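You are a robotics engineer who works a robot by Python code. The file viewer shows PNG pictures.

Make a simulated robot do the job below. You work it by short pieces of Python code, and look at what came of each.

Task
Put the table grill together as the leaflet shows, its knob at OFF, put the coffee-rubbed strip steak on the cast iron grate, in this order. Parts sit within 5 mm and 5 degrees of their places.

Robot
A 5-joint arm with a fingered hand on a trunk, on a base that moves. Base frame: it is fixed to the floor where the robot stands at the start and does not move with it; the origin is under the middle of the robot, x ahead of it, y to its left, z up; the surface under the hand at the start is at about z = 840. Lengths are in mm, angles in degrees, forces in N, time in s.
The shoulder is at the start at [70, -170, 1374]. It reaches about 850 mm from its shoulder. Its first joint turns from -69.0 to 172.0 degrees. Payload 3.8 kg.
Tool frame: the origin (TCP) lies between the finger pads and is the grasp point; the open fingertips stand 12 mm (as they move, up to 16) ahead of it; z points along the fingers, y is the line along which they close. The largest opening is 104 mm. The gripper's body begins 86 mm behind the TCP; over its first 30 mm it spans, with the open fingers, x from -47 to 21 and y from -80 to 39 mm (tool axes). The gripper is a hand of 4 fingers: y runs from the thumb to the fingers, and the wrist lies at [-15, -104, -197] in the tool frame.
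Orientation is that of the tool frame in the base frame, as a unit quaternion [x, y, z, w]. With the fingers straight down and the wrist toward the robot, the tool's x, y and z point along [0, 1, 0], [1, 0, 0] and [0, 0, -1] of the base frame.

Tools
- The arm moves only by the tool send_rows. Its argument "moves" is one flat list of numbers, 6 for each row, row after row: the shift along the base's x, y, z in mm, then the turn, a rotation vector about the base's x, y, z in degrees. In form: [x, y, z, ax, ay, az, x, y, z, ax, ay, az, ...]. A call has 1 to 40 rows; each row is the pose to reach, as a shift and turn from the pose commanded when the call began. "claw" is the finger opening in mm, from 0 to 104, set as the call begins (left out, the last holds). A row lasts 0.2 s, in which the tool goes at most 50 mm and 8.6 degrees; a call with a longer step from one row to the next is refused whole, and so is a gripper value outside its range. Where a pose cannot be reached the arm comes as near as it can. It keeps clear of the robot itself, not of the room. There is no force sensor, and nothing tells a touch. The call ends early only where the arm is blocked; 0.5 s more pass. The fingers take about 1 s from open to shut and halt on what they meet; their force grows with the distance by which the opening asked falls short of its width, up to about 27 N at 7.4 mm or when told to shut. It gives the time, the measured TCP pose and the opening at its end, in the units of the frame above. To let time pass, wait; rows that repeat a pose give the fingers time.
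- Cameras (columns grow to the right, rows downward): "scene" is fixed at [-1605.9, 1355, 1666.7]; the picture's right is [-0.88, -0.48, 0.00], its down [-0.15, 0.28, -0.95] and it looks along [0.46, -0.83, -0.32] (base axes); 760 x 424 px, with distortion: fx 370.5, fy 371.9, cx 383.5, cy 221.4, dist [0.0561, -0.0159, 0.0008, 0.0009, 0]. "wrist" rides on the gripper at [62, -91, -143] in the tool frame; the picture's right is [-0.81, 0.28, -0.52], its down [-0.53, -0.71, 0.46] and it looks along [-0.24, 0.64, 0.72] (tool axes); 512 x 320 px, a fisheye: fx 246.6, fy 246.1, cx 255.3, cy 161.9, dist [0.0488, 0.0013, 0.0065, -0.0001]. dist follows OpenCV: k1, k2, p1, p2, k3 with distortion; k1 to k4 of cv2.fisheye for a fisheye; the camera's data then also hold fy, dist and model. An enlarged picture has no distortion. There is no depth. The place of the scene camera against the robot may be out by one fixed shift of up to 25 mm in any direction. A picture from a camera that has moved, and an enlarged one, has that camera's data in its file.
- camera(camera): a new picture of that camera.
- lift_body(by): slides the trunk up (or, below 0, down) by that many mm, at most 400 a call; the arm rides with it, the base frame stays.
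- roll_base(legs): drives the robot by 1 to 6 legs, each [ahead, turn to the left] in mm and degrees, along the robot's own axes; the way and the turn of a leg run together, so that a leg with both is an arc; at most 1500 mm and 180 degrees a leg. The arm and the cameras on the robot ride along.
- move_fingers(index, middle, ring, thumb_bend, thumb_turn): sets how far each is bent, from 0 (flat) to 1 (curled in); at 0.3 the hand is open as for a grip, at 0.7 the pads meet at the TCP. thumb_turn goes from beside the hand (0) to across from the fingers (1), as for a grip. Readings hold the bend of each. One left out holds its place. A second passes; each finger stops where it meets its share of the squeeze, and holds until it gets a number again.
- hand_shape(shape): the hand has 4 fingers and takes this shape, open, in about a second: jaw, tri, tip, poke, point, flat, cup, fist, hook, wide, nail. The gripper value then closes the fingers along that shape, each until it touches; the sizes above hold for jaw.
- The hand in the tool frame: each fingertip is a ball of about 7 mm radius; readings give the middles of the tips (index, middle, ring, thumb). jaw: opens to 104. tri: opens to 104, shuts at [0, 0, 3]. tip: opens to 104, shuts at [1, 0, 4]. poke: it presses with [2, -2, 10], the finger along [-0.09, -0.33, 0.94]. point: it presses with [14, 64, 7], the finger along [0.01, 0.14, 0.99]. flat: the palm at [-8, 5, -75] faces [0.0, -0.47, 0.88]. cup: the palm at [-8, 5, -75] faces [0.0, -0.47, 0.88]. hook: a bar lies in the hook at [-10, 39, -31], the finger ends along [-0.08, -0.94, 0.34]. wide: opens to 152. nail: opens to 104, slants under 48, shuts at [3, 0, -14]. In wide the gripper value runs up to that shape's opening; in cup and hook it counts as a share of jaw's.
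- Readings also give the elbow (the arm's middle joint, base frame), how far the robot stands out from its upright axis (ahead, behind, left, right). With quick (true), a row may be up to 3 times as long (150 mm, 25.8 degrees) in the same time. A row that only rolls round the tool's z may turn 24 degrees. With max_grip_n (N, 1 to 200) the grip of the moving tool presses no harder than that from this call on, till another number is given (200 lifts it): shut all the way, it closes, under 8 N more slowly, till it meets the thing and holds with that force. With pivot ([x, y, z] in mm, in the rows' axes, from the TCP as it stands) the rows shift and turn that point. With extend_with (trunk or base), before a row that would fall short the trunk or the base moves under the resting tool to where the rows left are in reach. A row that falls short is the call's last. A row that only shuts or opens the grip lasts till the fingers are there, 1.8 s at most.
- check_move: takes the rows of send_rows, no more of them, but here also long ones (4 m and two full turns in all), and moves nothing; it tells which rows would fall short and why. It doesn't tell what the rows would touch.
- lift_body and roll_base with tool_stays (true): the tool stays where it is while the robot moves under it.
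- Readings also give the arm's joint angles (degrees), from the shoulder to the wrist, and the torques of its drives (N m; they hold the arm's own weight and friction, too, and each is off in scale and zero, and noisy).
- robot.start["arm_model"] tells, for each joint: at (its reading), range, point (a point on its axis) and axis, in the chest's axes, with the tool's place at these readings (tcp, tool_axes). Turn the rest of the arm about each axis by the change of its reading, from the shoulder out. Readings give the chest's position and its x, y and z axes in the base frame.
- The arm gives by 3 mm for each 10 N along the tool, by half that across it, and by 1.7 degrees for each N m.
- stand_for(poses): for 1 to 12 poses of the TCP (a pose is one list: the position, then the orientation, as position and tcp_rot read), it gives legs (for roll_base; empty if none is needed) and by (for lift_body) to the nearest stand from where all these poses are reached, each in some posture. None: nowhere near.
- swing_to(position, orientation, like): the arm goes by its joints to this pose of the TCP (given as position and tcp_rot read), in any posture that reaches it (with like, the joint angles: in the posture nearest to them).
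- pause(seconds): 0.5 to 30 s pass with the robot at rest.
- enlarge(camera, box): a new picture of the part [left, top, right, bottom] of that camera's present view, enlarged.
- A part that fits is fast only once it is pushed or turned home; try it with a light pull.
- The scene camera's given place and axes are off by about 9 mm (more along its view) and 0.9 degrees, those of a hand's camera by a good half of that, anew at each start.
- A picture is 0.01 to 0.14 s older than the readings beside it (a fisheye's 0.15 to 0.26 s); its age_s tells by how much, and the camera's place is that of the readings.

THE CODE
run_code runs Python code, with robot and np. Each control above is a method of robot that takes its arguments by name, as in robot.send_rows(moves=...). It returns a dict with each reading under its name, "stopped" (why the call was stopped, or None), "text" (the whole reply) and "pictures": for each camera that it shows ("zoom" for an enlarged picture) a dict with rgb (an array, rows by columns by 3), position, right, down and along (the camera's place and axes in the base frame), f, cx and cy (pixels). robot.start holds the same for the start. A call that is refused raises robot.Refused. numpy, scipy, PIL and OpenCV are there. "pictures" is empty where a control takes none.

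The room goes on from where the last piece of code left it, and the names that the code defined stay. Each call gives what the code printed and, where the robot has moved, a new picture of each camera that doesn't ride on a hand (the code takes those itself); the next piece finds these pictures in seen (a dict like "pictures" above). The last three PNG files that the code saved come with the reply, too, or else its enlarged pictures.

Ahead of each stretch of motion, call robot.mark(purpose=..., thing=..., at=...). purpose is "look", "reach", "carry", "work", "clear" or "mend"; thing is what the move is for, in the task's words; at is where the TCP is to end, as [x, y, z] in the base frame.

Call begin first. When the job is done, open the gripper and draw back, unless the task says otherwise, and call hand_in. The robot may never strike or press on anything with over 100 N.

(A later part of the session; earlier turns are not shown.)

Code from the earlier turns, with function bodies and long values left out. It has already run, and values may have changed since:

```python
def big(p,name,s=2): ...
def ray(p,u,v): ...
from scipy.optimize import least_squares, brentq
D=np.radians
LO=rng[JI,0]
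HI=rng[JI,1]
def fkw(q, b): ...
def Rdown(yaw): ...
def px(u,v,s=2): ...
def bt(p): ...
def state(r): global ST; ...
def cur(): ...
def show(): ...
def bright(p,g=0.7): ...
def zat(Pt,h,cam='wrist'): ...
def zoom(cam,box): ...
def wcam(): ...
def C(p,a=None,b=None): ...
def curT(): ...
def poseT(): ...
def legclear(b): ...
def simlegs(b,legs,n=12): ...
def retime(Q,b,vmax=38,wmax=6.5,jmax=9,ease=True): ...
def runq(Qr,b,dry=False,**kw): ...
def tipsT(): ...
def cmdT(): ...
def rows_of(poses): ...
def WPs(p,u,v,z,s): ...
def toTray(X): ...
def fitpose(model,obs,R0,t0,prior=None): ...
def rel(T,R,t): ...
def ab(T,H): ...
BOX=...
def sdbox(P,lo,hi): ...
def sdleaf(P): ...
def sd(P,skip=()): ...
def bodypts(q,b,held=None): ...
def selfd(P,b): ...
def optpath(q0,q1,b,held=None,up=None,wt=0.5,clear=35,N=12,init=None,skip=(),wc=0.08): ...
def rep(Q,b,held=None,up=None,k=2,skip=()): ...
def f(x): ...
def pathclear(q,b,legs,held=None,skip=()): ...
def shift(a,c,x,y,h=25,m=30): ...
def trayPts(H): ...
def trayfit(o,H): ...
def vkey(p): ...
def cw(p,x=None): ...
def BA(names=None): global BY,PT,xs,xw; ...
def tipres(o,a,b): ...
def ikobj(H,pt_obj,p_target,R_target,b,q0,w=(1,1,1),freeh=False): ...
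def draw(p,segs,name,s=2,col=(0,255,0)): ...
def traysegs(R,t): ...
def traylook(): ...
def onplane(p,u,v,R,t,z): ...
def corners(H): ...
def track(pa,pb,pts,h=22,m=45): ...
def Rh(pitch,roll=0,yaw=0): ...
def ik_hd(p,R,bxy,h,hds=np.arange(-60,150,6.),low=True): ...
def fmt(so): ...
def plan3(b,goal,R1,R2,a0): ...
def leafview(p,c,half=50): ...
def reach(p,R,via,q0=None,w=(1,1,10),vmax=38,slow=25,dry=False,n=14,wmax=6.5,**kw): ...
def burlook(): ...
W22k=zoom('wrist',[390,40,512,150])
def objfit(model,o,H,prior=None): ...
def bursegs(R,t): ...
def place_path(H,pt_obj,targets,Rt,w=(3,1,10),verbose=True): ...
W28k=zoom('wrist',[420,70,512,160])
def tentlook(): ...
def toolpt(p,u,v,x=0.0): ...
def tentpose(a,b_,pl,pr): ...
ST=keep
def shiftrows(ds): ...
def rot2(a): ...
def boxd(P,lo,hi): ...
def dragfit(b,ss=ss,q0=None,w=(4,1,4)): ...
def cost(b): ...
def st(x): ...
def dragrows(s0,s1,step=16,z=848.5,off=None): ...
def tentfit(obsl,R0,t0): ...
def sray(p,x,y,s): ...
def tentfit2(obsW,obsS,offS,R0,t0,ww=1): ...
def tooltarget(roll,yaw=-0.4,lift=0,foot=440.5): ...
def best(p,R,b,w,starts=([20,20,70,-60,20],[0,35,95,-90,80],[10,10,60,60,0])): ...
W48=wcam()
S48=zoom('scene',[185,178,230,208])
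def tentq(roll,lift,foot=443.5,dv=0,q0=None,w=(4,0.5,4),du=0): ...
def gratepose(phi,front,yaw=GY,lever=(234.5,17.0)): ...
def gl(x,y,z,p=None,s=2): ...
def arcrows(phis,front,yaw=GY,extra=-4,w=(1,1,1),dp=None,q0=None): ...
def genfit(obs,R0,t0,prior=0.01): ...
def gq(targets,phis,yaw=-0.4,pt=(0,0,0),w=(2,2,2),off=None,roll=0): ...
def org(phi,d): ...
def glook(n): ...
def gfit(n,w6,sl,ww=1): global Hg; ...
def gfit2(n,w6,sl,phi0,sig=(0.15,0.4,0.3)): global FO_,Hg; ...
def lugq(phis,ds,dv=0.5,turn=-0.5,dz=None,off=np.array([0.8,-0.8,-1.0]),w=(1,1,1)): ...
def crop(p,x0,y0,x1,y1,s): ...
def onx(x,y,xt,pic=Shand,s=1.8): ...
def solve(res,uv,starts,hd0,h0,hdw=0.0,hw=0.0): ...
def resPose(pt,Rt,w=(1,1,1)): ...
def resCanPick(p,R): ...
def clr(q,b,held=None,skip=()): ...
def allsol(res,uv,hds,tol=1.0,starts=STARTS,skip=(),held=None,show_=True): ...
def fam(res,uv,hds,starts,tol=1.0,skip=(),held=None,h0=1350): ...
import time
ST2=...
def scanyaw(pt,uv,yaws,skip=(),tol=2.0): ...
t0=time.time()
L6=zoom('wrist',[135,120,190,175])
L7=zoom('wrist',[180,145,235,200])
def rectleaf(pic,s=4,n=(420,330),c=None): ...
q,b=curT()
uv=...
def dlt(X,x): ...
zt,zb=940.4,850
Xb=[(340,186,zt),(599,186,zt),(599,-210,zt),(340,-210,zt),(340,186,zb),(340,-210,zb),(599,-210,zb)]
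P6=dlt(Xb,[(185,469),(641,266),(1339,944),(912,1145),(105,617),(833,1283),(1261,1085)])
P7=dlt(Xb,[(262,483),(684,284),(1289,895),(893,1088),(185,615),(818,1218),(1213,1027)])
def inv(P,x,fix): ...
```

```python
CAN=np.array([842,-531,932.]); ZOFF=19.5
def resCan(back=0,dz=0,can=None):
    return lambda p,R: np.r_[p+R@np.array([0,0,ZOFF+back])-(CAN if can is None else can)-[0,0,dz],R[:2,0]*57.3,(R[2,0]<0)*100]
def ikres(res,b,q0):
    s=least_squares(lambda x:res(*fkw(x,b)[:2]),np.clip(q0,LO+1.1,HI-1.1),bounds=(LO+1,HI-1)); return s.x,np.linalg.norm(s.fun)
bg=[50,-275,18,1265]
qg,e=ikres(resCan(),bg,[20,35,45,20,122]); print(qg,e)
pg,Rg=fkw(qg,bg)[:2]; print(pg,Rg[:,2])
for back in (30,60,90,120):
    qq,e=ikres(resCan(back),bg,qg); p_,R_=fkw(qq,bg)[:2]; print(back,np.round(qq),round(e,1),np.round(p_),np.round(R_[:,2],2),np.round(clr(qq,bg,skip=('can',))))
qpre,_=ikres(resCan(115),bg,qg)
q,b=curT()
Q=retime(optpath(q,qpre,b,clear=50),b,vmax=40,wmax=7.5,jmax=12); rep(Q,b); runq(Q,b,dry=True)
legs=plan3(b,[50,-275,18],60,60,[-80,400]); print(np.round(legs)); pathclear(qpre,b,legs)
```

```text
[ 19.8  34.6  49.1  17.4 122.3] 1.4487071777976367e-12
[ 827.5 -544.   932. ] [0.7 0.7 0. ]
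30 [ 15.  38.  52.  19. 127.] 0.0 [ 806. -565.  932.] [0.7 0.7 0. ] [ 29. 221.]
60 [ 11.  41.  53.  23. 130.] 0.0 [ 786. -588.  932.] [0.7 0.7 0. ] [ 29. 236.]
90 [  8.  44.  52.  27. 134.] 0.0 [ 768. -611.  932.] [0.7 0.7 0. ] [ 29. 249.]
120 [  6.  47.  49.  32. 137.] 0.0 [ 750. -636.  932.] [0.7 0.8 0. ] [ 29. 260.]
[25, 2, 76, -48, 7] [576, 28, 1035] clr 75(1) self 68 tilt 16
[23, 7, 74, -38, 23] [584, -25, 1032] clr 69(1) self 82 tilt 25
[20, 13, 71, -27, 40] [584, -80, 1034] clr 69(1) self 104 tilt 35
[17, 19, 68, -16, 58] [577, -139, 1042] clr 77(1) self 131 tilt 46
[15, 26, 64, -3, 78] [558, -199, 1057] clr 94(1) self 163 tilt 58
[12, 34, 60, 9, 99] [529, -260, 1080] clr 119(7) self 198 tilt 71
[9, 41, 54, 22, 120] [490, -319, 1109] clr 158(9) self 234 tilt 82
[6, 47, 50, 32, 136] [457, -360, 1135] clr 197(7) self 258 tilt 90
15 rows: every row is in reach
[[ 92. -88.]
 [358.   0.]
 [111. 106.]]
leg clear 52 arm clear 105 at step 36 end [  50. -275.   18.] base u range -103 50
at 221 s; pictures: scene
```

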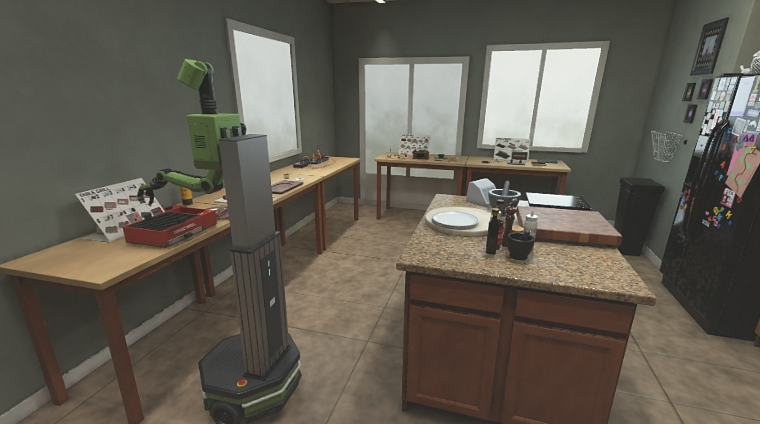

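```python
Sb=zoom('scene',[195,185,245,215]); big(bright(Sb,0.7),'a.png',2)
big(bright(W48,0.7),'b.png',2)
for x,y in [(700,488),(950,460),(950,362),(1050,305),(1000,400)]:
    print((x,y),[np.round(WPs(S48,x,y,z,1.5)).tolist() for z in (852,870,885)])
```

```text
(700, 488) [[698.0, -632.0, 852.0], [654.0, -581.0, 870.0], [617.0, -538.0, 885.0]]
(950, 460) [[637.0, -690.0, 852.0], [594.0, -638.0, 870.0], [559.0, -594.0, 885.0]]
(950, 362) [[725.0, -806.0, 852.0], [680.0, -750.0, 870.0], [643.0, -704.0, 885.0]]
(1050, 305) [[742.0, -889.0, 852.0], [697.0, -832.0, 870.0], [660.0, -784.0, 885.0]]
(1000, 400) [[672.0, -765.0, 852.0], [629.0, -711.0, 870.0], [592.0, -666.0, 885.0]]
at 221 s; pictures: a.png, b.png
```

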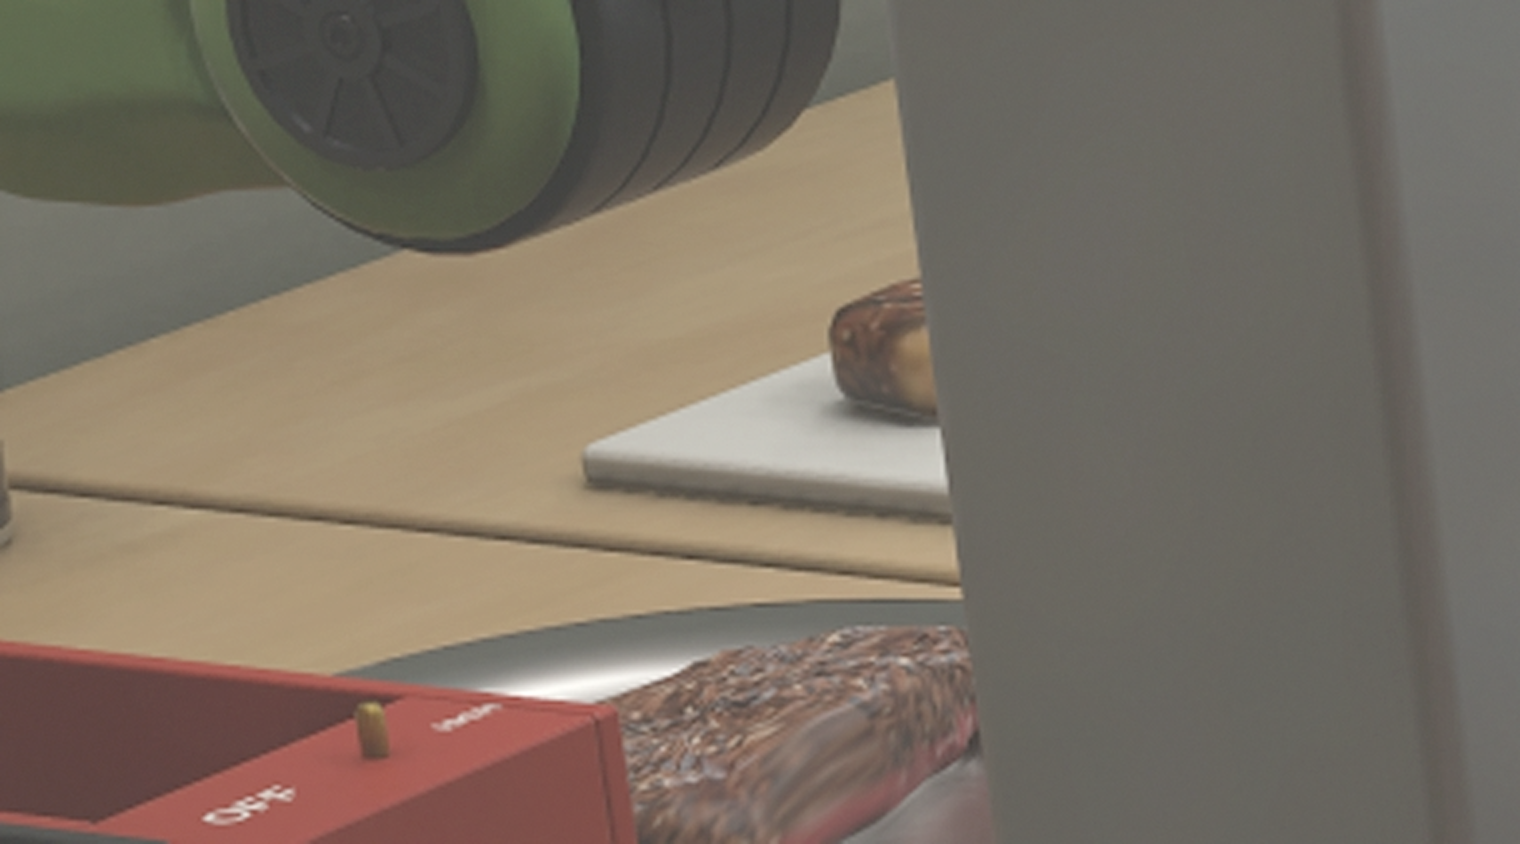

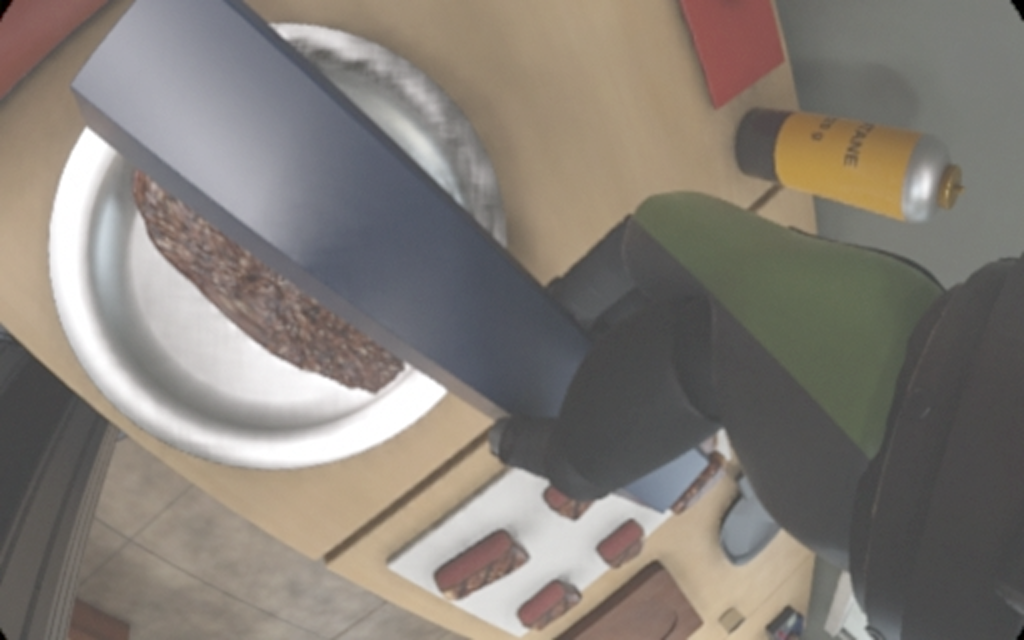

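```python
BOX['board']=([340,-1000,840],[712,-632,885])
ZOFF=18.5; TI=11; AT=np.array([np.cos(D(TI)),0,-np.sin(D(TI))])
def resCan(back=0,dz=0,can=None):
    return lambda p,R: np.r_[p+R@np.array([0,0,ZOFF+back])-(CAN if can is None else can)-[0,0,dz],(R@AT)[:2]*57.3,(R[2,0]<0)*100]
for hd,h in [(18,1265),(18,1300),(18,1330),(15,1300)]:
    bg=[50,-275,hd,h]; print(bg)
    for back in (0,60,115):
        qq,e=ikres(resCan(back),bg,[20,35,45,20,122]); p_,R_=fkw(qq,bg)[:2]; print('  ',back,np.round(qq),round(e,1),np.round(p_),np.round(R_[:,2],2),np.round(clr(qq,bg,skip=('can',))))
bg=[50,-275,18,1290]
qpre,_=ikres(resCan(115),bg,[20,35,45,20,122])
q,b=curT()
Q=retime(optpath(q,qpre,b,clear=50),b,vmax=40,wmax=7.5,jmax=12); rep(Q,b,k=4)
robot.mark(purpose="reach",thing="gas cartridge",at=bt([828,-544,935]).tolist())
runq(Q,b,claw=104)
```

```text
[50, -275, 18, 1265]
   0 [ 16.  37.  64.  -4. 119.] 0.0 [ 828. -542.  936.] [ 0.8  0.6 -0.2] [ 43. 215.]
   60 [  5.  46.  71.   0. 130.] 0.0 [ 784. -582.  947.] [ 0.7  0.7 -0.2] [ 30. 257.]
   115 [ -3.  55.  68.  12. 139.] 0.0 [ 753. -627.  957.] [ 0.7  0.7 -0.2] [ 40. 290.]
[50, -275, 18, 1300]
   0 [ 18.  34.  54.   4. 116.] 0.0 [ 828. -542.  936.] [ 0.8  0.6 -0.2] [ 42. 203.]
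   60 [  7.  42.  63.   6. 126.] 0.0 [ 784. -582.  947.] [ 0.7  0.7 -0.2] [ 31. 239.]
   115 [ -1.  50.  63.  14. 134.] 0.0 [ 750. -625.  957.] [ 0.7  0.7 -0.2] [ 40. 272.]
[50, -275, 18, 1330]
   0 [ 21.  32.  45.  11. 113.] 0.0 [ 828. -542.  936.] [ 0.8  0.6 -0.2] [ 42. 195.]
   60 [ 10.  39.  56.  11. 122.] 0.0 [ 784. -581.  947.] [ 0.7  0.6 -0.2] [ 31. 225.]
   115 [  2.  46.  58.  17. 130.] 0.0 [ 749. -623.  957.] [ 0.7  0.7 -0.2] [ 40. 256.]
[50, -275, 15, 1300]
   0 [ 21.  30.  54.   2. 111.] 0.0 [ 827. -542.  936.] [ 0.8  0.6 -0.2] [ 45. 186.]
   60 [ 10.  38.  66.   1. 121.] 0.0 [ 782. -579.  947.] [ 0.8  0.6 -0.2] [ 33. 219.]
   115 [  1.  46.  69.   7. 130.] 0.0 [ 745. -619.  957.] [ 0.7  0.7 -0.2] [ 40. 256.]
[25, 2, 76, -48, 7] [575, 27, 1036] clr 76(1) self 67 tilt 16
[18, 14, 76, -31, 41] [572, -87, 1038] clr 75(1) self 106 tilt 33
[10, 30, 73, -11, 83] [537, -215, 1068] clr 106(1) self 181 tilt 56
[0, 49, 66, 11, 130] [467, -339, 1126] clr 196(7) self 267 tilt 77
[-1, 52, 65, 13, 136] [457, -353, 1135] clr 210(4) self 277 tilt 79
t 224.0 stopped None | tcp(table) [ 456.1 -354.8 1137.3] w 103.0 | base(table) [-103.5  194.5 1467.7] hd 0.19 | q [ -1.4  51.8  64.6  13.5 135.9] | model err [ 0.6 -1.  -0.5] [-0.2 -0.  -0. ]
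at 224 s; pictures: scene
```

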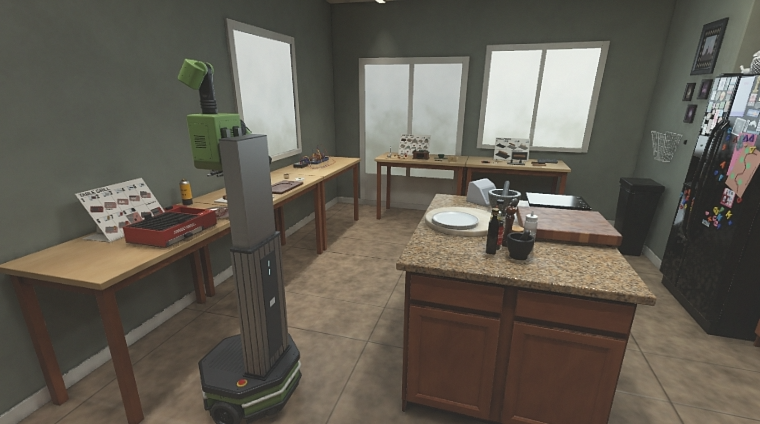

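```python
W60=wcam(); big(bright(W60,0.7),'w.png',2)
S60k=zat([842,-531,940],22,'scene'); big(bright(S60k,0.7),'s.png',1.8)
q,b=curT()
legs=plan3(b,[50,-275,18],60,60,[-80,400]); print(np.round(legs)); pathclear(q,b,legs)
P=np.array([bodypts(q,[*p,b[3]])[0][:,:3] for p in simlegs(b,legs)]); print(P.reshape(-1,3).min(0),P.reshape(-1,3).max(0))
```

```text
[[ 92. -88.]
 [358.   0.]
 [111. 106.]]
leg clear 52 arm clear 109 at step 36 end [  50. -275.   18.] base u range -104 50
[ -642.6 -1085.5  1110.3] [ 776.7   24.5 1257.1]
at 224 s; pictures: w.png, s.png
```

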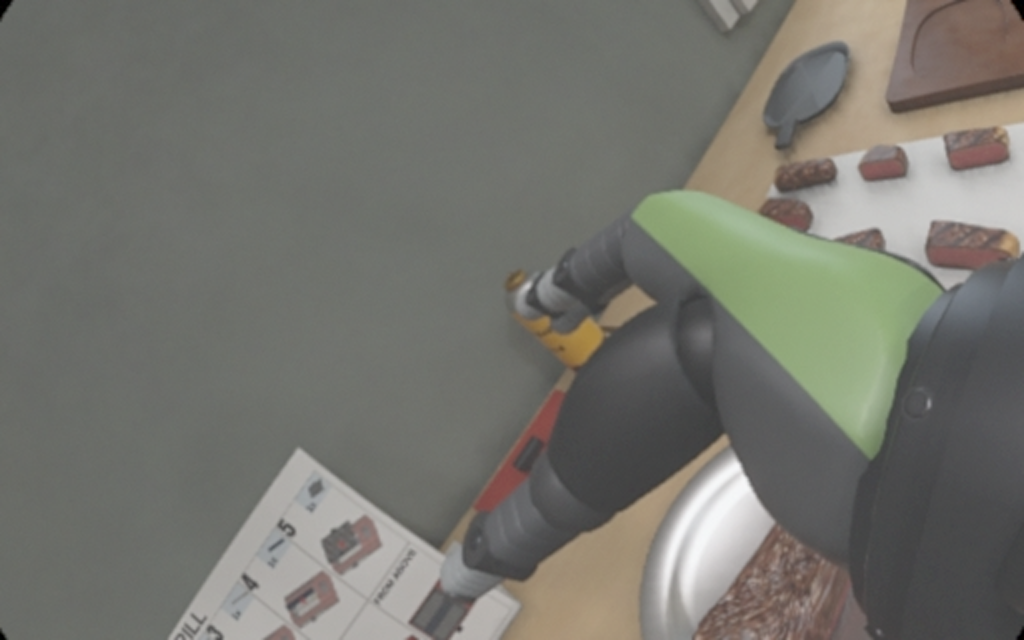

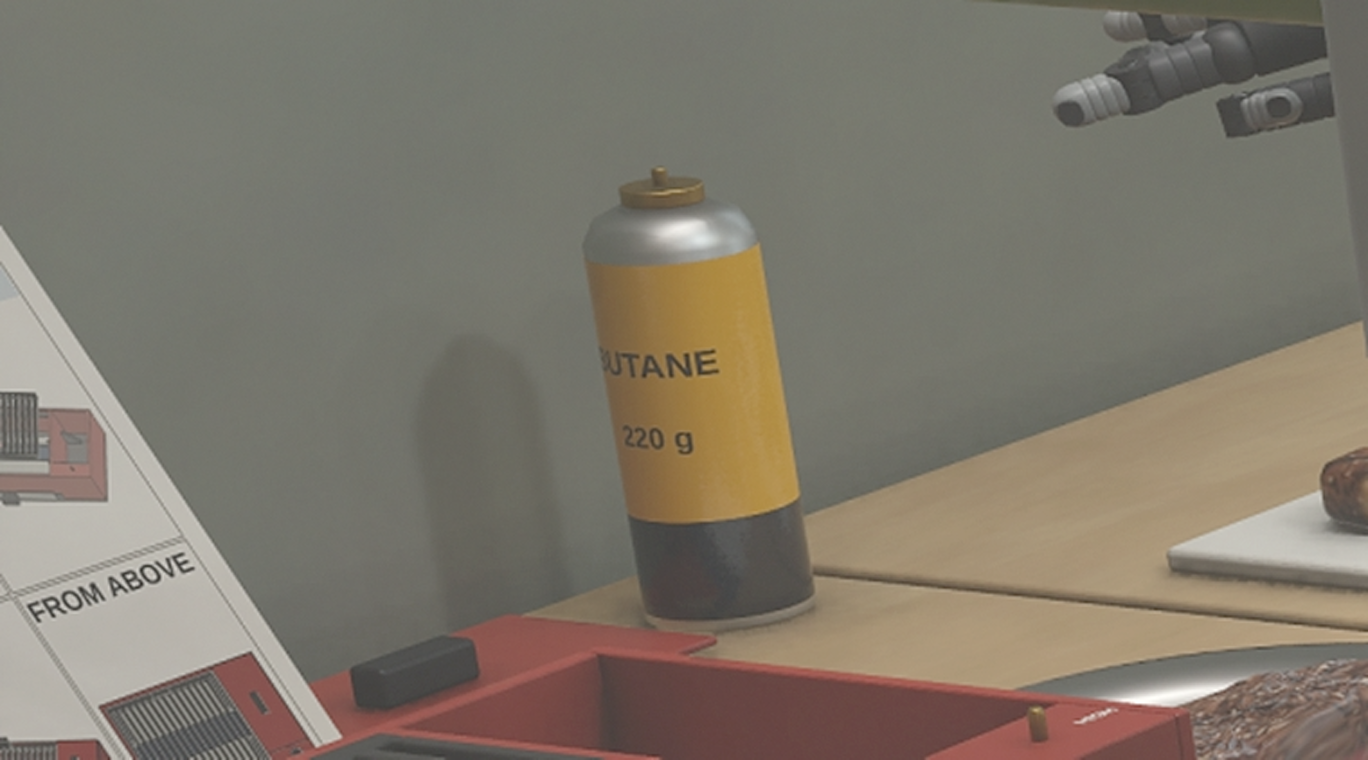

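```python
r=state(robot.roll_base(legs=legs)); show()
q,b=curT(); print('spin clr %.0f'%min(legclear([b[0],b[1],h]) for h in range(0,100,5)))
W61=wcam(); big(bright(W61,0.7),'w.png',2)
```

```text
t 234.5 stopped None | tcp(table) [ 745.4 -617.7 1136.1] w 103.0 | base(table) [  43.8 -265.5 1468. ] hd 18.14 | q [ -1.3  51.6  64.4  13.6 135.7] | model err [ 0.3  1.5 -0.4] [-0.1  0.   0.2]
spin clr 49
at 234 s; pictures: scene, w.png
```

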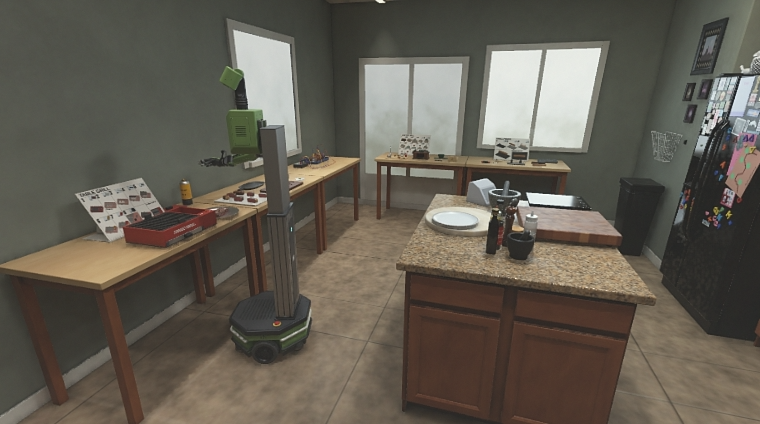

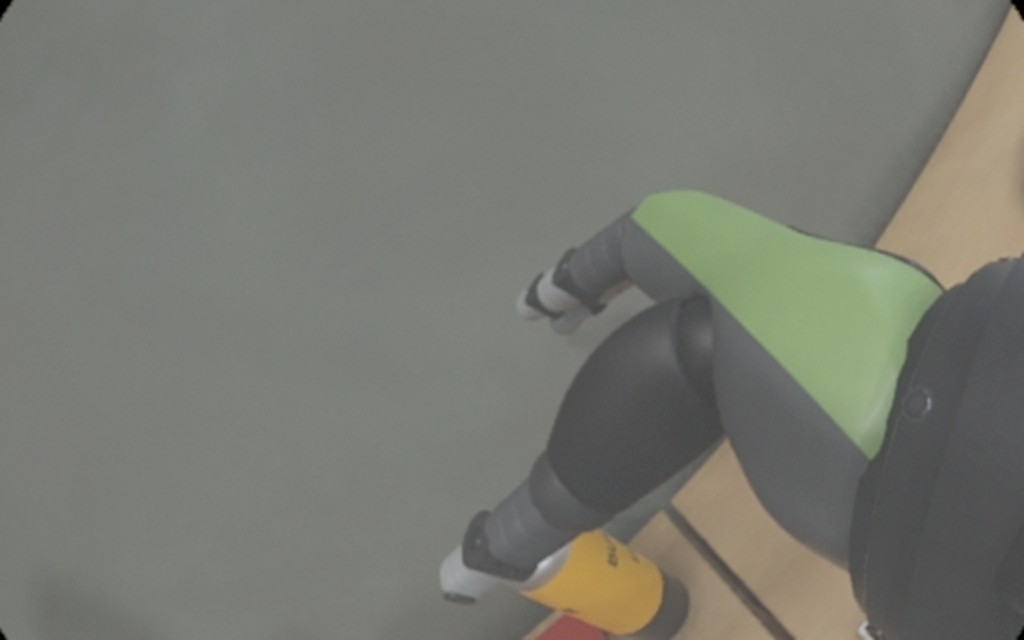

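```python
q,b=curT(); b2=list(b); b2[3]=1310; print(clr(q,b2), clr(q,b2,skip=('can',)))
r=state(robot.lift_body(by=float(1310-b[3]))); show()
r=state(robot.pause(seconds=0.5))
W62=wcam(); big(bright(W62,0.7),'w.png',2)
W62k=zat([842,-531,950],90); big(bright(W62k,0.7),'a.png',2.5)
S62=zat([800,-560,950],26,'scene'); big(bright(S62,0.7),'s.png',1.8)
```

```text
(np.float64(59.95593835235718), np.float64(277.36215817636867)) (np.float64(59.95593835235718), np.float64(277.36215817636867))
t 236.9 stopped None | tcp(table) [ 746.9 -618.   979.5] w 103.0 | base(table) [  45.  -265.9 1310.2] hd 18.14 | q [ -1.4  51.8  64.6  13.5 135.9] | model err [ 0.2  1.  -0.2] [-0.  -0.1  0. ]
at 237 s; pictures: scene, w.png, a.png, s.png
```

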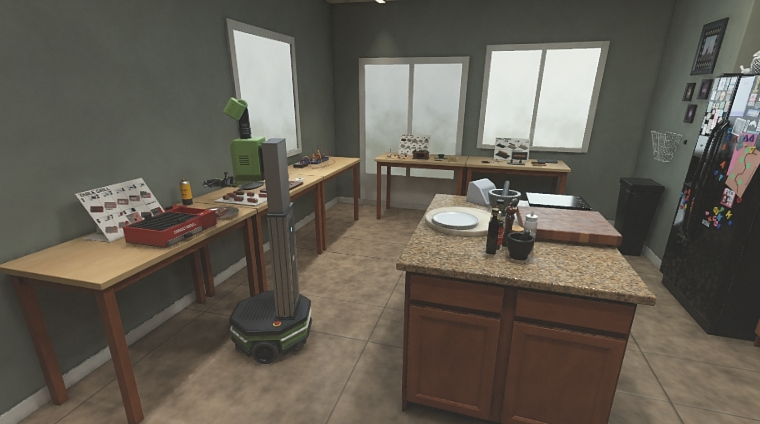

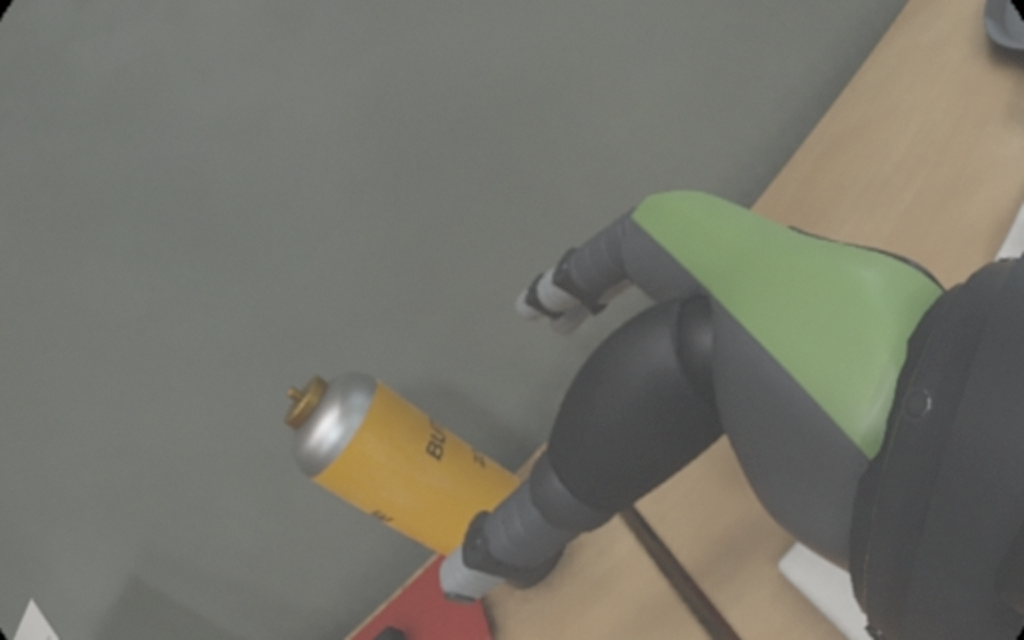

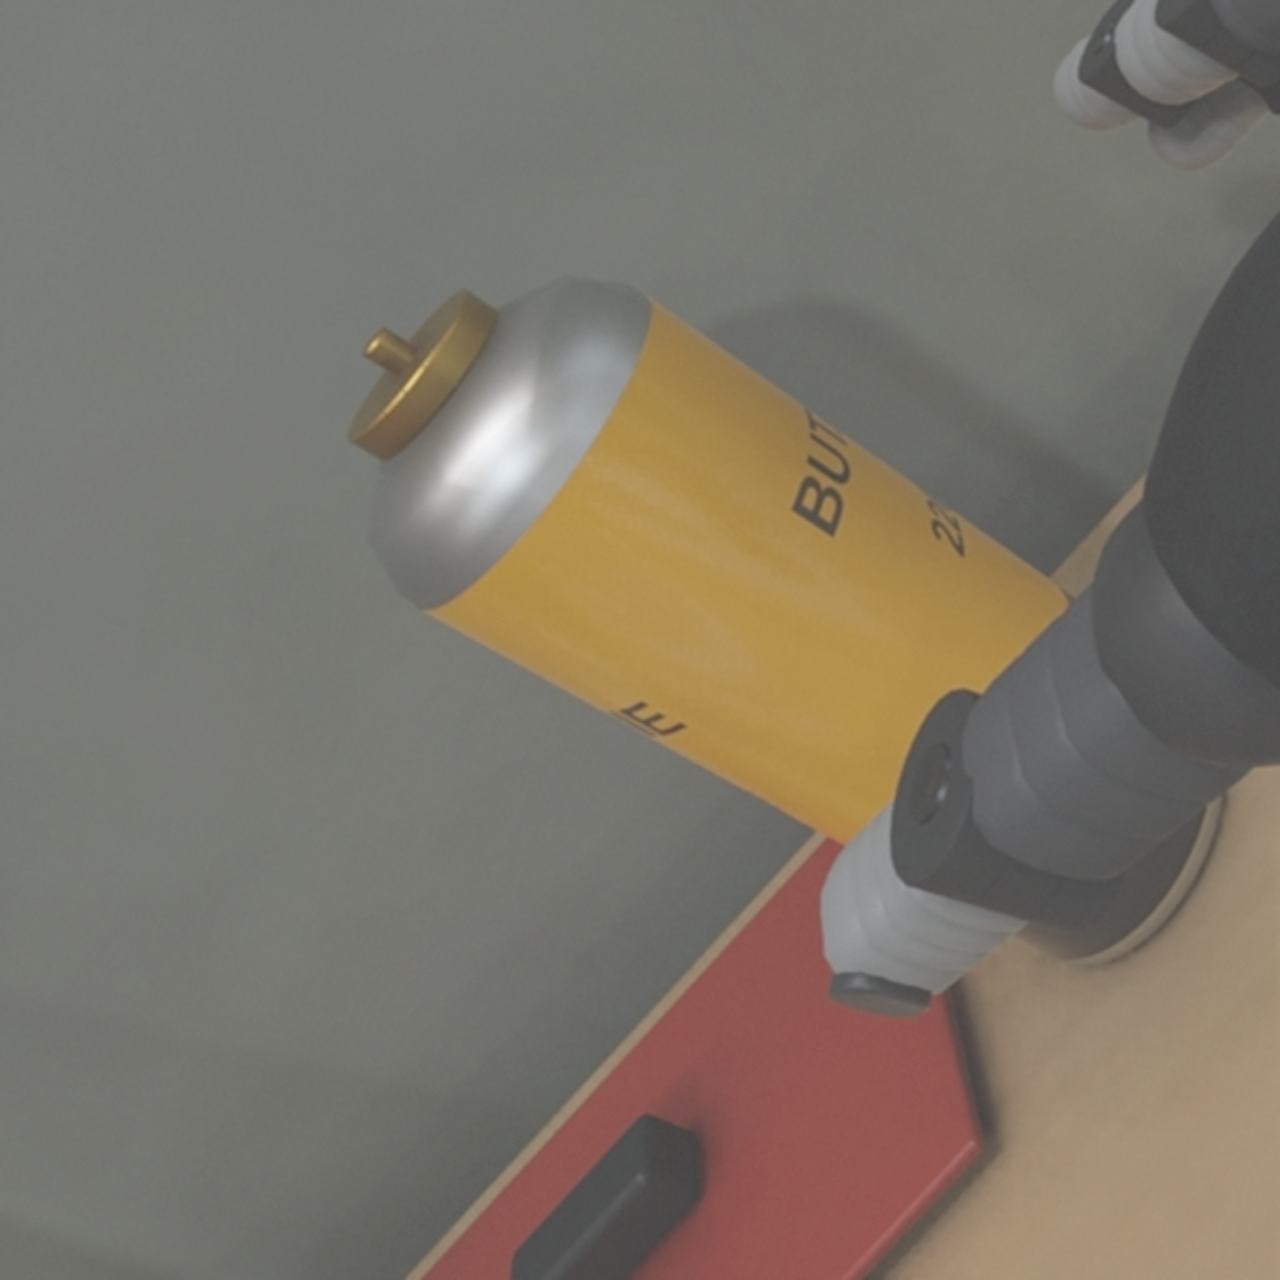

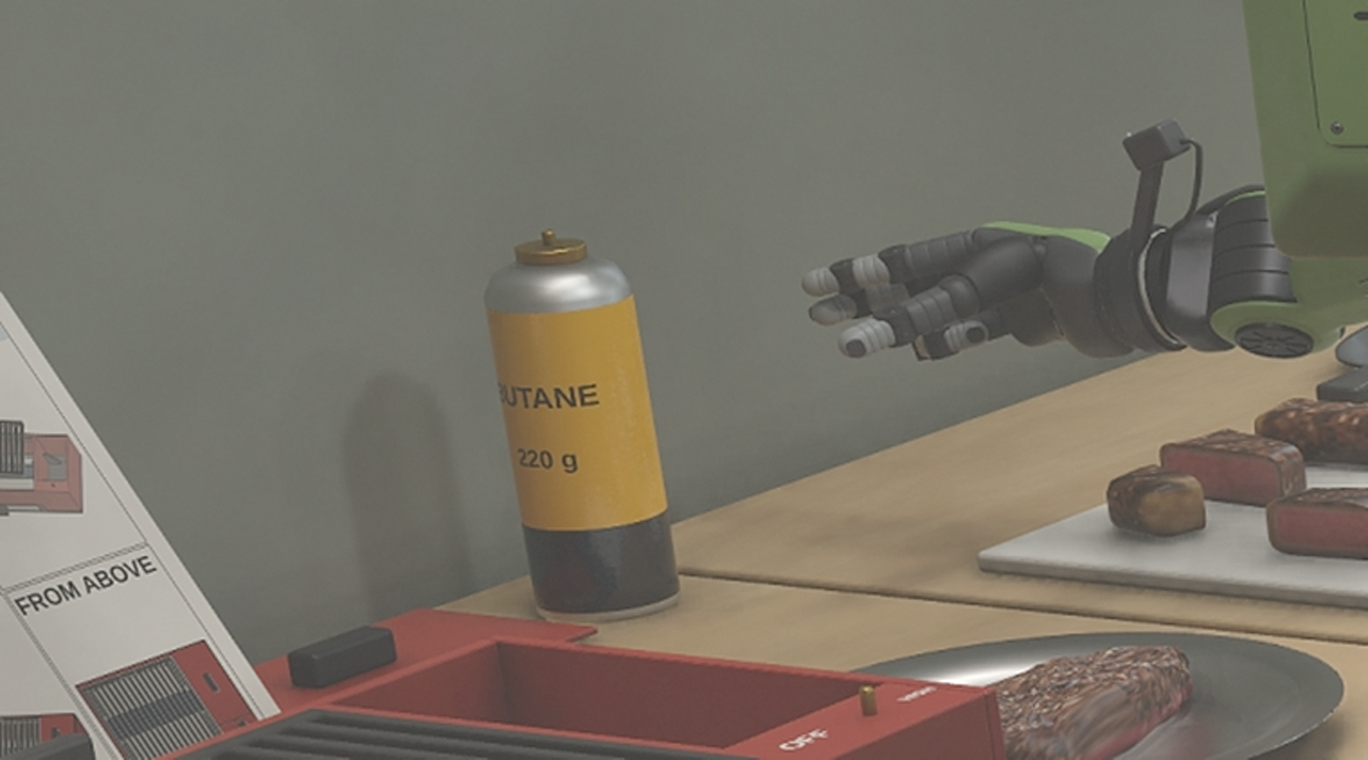

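```python
p,R=poseT(); T=tipsT()+p
def dray(o,d,P): d=d/np.linalg.norm(d); w=P-o; return w-d*(w@d)
for i,(x,y) in zip((0,1,3),[(819,281),(827,310),(857,340)]):
    print('tip off',np.round(dray(*sray(S62,x,y,1.8),T[i]),1))
def linedist(o,d,c,a=np.array([0,0,1.])):
    n=np.cross(d,a); n/=np.linalg.norm(n); return abs((c-o)@n)
soff=np.mean([dray(*sray(S62,x,y,1.8),T[i]) for i,(x,y) in zip((0,1,3),[(819,281),(827,310),(857,340)])],0)
sil=[(W62k,653,300,2.5),(W62k,1050,577,2.5),(W62k,430,611,2.5),(W62k,820,829,2.5)]
sils=[(S62,488.5,310,1.8),(S62,526,530,1.8),(S62,634,295,1.8),(S62,667,510,1.8)]
rim=[(1090,965),(1160,932),(1213,852),(1226,800)]
def f(z):
    c=np.array([z[0],z[1],z[3]]); r=[]
    for pic,x,y,s in sil: r.append(linedist(*sray(pic,x,y,s),c)-z[2])
    for pic,x,y,s in sils:
        o,d=sray(pic,x,y,s); r.append((linedist(o+soff,d,c)-z[2])*0.7)
    r+=list(dray(*sray(W62k,377,343,2.5),c)); o,d=sray(S62,548,232,1.8); r+=list(dray(o+soff,d,c)*0.7)
    for x,y in rim: r.append((np.linalg.norm(WPs(W62k,x,y,z[4]+0.5,2.5)[:2]-c[:2])-z[2]-0.5)*0.5)
    return np.array(r)
s=least_squares(f,[842,-531,34,1036,842]); print(s.x,np.round(s.fun,1))
```

```text
tip off [ 271.4  -84.3 1129.8]
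tip off [ 274.6  -89.8 1131.8]
tip off [ 283.8  -91.5 1134.2]
[ 940.3 -502.6   46.4 1405.6  752.5] [ -13.2  -12.1   11.7   11.5   21.2   21.3  -21.4  -20.8   48.6    7.7  378.4  -99.9   56.5 -540.6    4.5    2.6   -0.5   -2.7]
at 237 s; pictures: none, as the robot has not moved
```

```python
T=tipsT(); print('tool' in W62k)
offs=[dray(*sray(S62,x,y,1.8),T[i]) for i,(x,y) in zip((0,1,3),[(819,281),(827,310),(857,340)])]; print(np.round(offs,1)); soff=np.mean(offs,0)
s=least_squares(f,[842,-531,34,1036,842]); print(s.x,np.round(s.fun,1))
```

```text
True
[[-0.6  0.1 -2.3]
 [-1.9 -0.9 -2.6]
 [ 0.4  1.1 -2.4]]
[ 842.1 -533.3   33.1 1033.6  838.6] [ 0.   0.9  0.3  0.2 -0.5 -0.4 -0.1 -0.7  0.2 -0.5 -0.4 -0.2 -0.3  0.6 -0.4  0.   0.2 -0. ]
at 237 s; pictures: none, as the robot has not moved
```

```python
CAN=np.array([842.1,-533.3,929.]); ZOFF=18.2
q,b=curT()
Qs=[q]; 
for back,dz in [(100,14),(80,7),(60,3),(40,1),(20,0),(0,0)]:
    qq,e=ikres(resCan(back,dz),b,Qs[-1]); Qs.append(qq)
from scipy.interpolate import CubicSpline
Qd=CubicSpline(np.arange(len(Qs)),np.array(Qs))(np.linspace(0,len(Qs)-1,25))
Q=retime(Qd,b,vmax=22); Q=np.vstack([Q,Q[-1]]); rep(Q,b,skip=('can',)); 
for qq in Q:
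    p_,R_=fkw(qq,b)[:2]; c=R_.T@(np.array([*CAN[:2],p_[2]])-p_); print(np.round(c).tolist(),end=' ')
runq(Q,b)
W63=wcam(); W63k=zoom('wrist',[130,40,350,260]); big(bright(W63k,0.7),'a.png',2.5)
S63=zat([830,-540,940],20,'scene'); big(bright(S63,0.7),'s.png',1.8)
```

```text
[1, 50, 63, 13, 134] [754, -617, 970] clr 52(7) self 270 tilt 79
[7, 43, 60, 9, 127] [777, -590, 951] clr 33(7) self 243 tilt 79
[14, 37, 54, 7, 120] [805, -563, 939] clr 31(7) self 217 tilt 79
[21, 33, 47, 8, 115] [828, -544, 932] clr 40(9) self 202 tilt 79
[21, 33, 47, 8, 115] [828, -544, 932] clr 40(9) self 202 tilt 79
[23.0, 2.0, 120.0] [20.0, -0.0, 103.0] [17.0, 0.0, 85.0] [13.0, -0.0, 66.0] [9.0, -0.0, 47.0] [5.0, -0.0, 27.0] [3.0, -0.0, 18.0] [3.0, -0.0, 18.0] t 239.2 stopped None | tcp(table) [ 828.5 -542.7  932.9] w 103.0 | base(table) [  45.3 -266.2 1310.2] hd 18.14 | q [ 20.9  33.2  47.5   7.8 114.6] | model err [0.7 0.8 0.5] [-0.  -0.1  0. ]
at 239 s; pictures: scene, a.png, s.png
```

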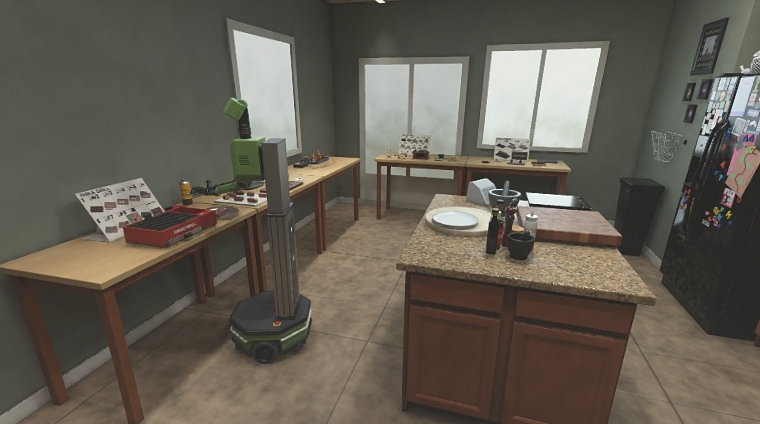

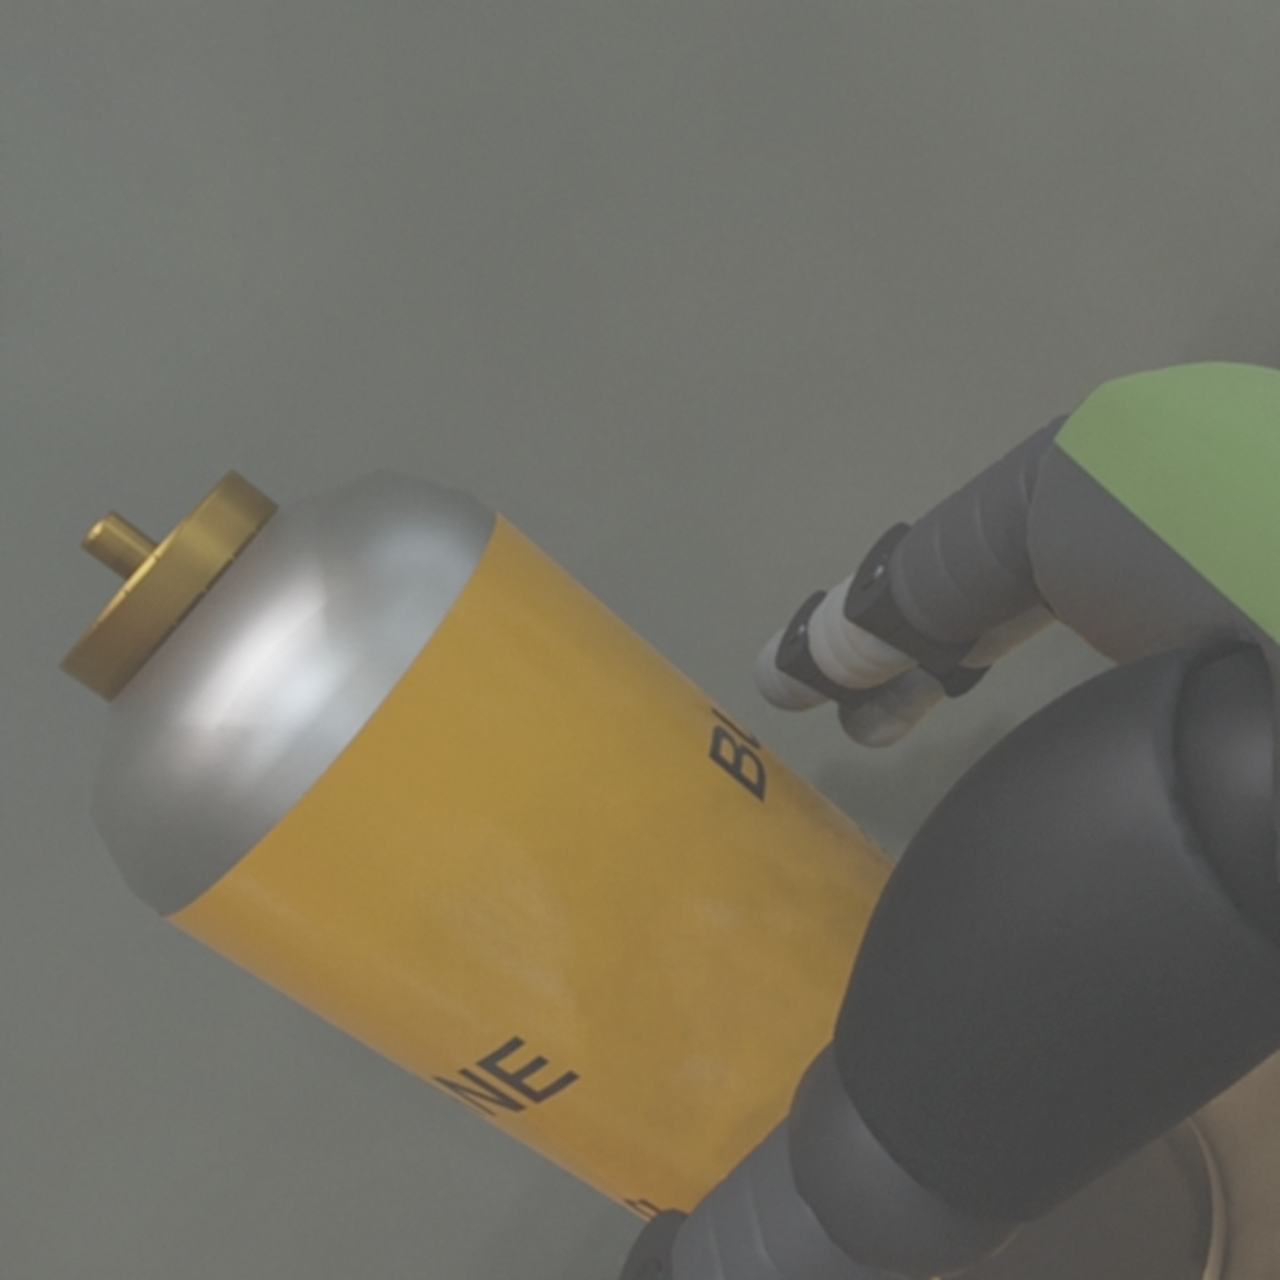

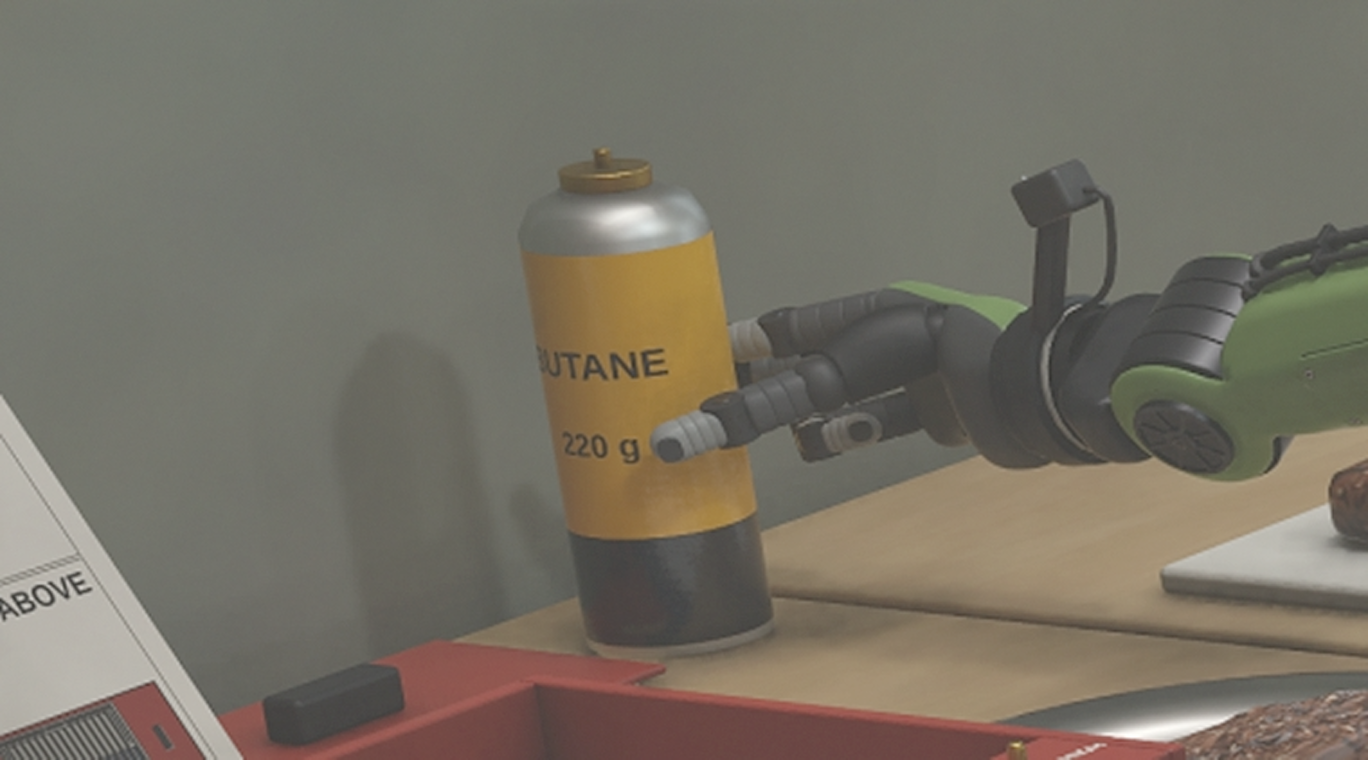

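```python
RC=33.1
def tray_(pic,x,y,s):
    "ray in the tool frame"
    o,d=ray(C(pic),*px(x,y,s)); p,R=pic['tool']; d=R.T@d; return R.T@(o-p),d/np.linalg.norm(d)
def canfit(pic,edges,tip,s,r=RC):
    def mk(z): a=np.array([1,z[3],z[4]]); return z[:3],a/np.linalg.norm(a)
    def f(z):
        t,a=mk(z); return np.r_[[linedist(*tray_(pic,x,y,s),t,a)-r for x,y in edges],dray(*tray_(pic,*tip,s),t)]
    S=least_squares(f,[103,0,-2,0,-0.19]); t,a=mk(S.x); c=t-a*(t[0]/a[0])
    print('tip',np.round(t,1),'axis tilt z %.1f y %.1f'%(np.degrees(np.arcsin(-a[2])),np.degrees(np.arcsin(a[1]))),'axis at x=0',np.round(c,1),'res',np.round(S.fun,1)); return t,a
t,a=canfit(W63k,[(498,512),(895,863),(166,916),(645,1218)],(97,529),2.5)
p,R=poseT(); print('tip table',p+R@t,'axis',R@a, ST['fingertips'])
```

```text
tip [103.1   1.1  -6.3] axis tilt z 11.7 y -0.6 axis at x=0 [ 0.   2.2 15. ] res [ 0.1 -0.  -0.1  0.  -0.   0.2 -0.1]
tip table [ 839.9 -535.6 1035.3] axis [-0. -0.  1.] [[7.7, 55.4, 4.5], [-9.4, 59.0, 4.2], [-24.6, -7.5, -56.3], [0.3, -59.8, 3.3]]
at 239 s; pictures: none, as the robot has not moved
```

```python
T=tipsT(); so3=dray(*sray(S63,671,445,1.8),T[3]); print(so3)
def f(z):
    c=np.array([z[0],z[1],z[3]]); r=[]; d2=z[5:8]
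    for pic,x,y,s in sil: o,d=sray(pic,x,y,s); r.append((linedist(o+d2,d,c)-z[2])*3)
    o,d=sray(W62k,377,343,2.5); r+=list(dray(o+d2,d,c)*3)
    for x,y in [(498,512),(895,863),(166,916),(645,1218)]: r.append((linedist(*sray(W63k,x,y,2.5),c)-z[2])*4)
    r+=list(dray(*sray(W63k,97,529,2.5),c)*4)
    so=z[8:11]
    for pic,x,y,s in sils+[(S63,522.5,254,1.8),(S63,568,533,1.8),(S63,713,232,1.8),(S63,755,513,1.8)]:
        o,d=sray(pic,x,y,s); r.append((linedist(o+so,d,c)-z[2])*2)
    o,d=sray(S63,602,150,1.8); r+=list(dray(o+so,d,c)*2)
    r+=list((so-so3)/1.0)+list((so+d2*0-soff)/1.3)+list(d2/1.2)
    return np.array(r)
s=least_squares(f,[842,-531,34,1036,842,0,0,0,0,0,0]); print(s.x,np.round(s.fun,1))
c=np.array([s.x[0],s.x[1],p[2]]); ct=R.T@(c-p); at=R.T@np.array([0,0,1.]); print('axis at x=0',ct-at*ct[0]/at[0])
```

```text
[-0.1 -0.2  0.4]
[  841.5  -535.5    33.1  1035.3 -4154.9     1.6    -1.2     0.9    -1.9    -1.7     0.1] [-0.6  1.9  0.3 -0.2  0.6 -1.3  0.2  1.7  0.1  0.2 -0.   0.1 -0.7 -0.5 -1.6 -1.3  0.1 -1.7 -0.5  1.2  0.2 -2.5 -0.  -0.2  0.6 -1.8 -1.5 -0.3 -0.9 -1.4  1.9  1.3 -1.   0.8]
axis at x=0 [ 0.   2.2 15. ]
at 239 s; pictures: none, as the robot has not moved
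```

```python
p,R=poseT(); d=R@np.array([0,1.8,-1.5]); d[2]=0
r=state(robot.send_rows(moves=shiftrows([d]*7),claw=0,max_grip_n=10)); show(); print(ST['fingertips'],ST['bend'])
W64k=zoom('wrist',[130,40,350,260]); big(bright(W64k,0.7),'a.png',2.5)
S64=zat([830,-540,940],20,'scene'); big(bright(S64,0.7),'s.png',1.8)
```

```text
t 241.1 stopped None | tcp(table) [ 826.6 -545.7  934.4] w 69.4 | base(table) [  45.2 -266.  1310.2] hd 18.14 | q [ 20.8  33.4  47.3   8.1 114.9] | model err [ 1.6  1.7 -1.2] [ 0.   0.  -0.1]
[[9.4, 55.5, 4.2], [-8.3, 34.8, 4.1], [-24.6, -7.5, -56.3], [0.9, -37.8, 3.1]] [0.32, 0.49, 0.95, 0.46, 0.99]
at 241 s; pictures: scene, a.png, s.png
```

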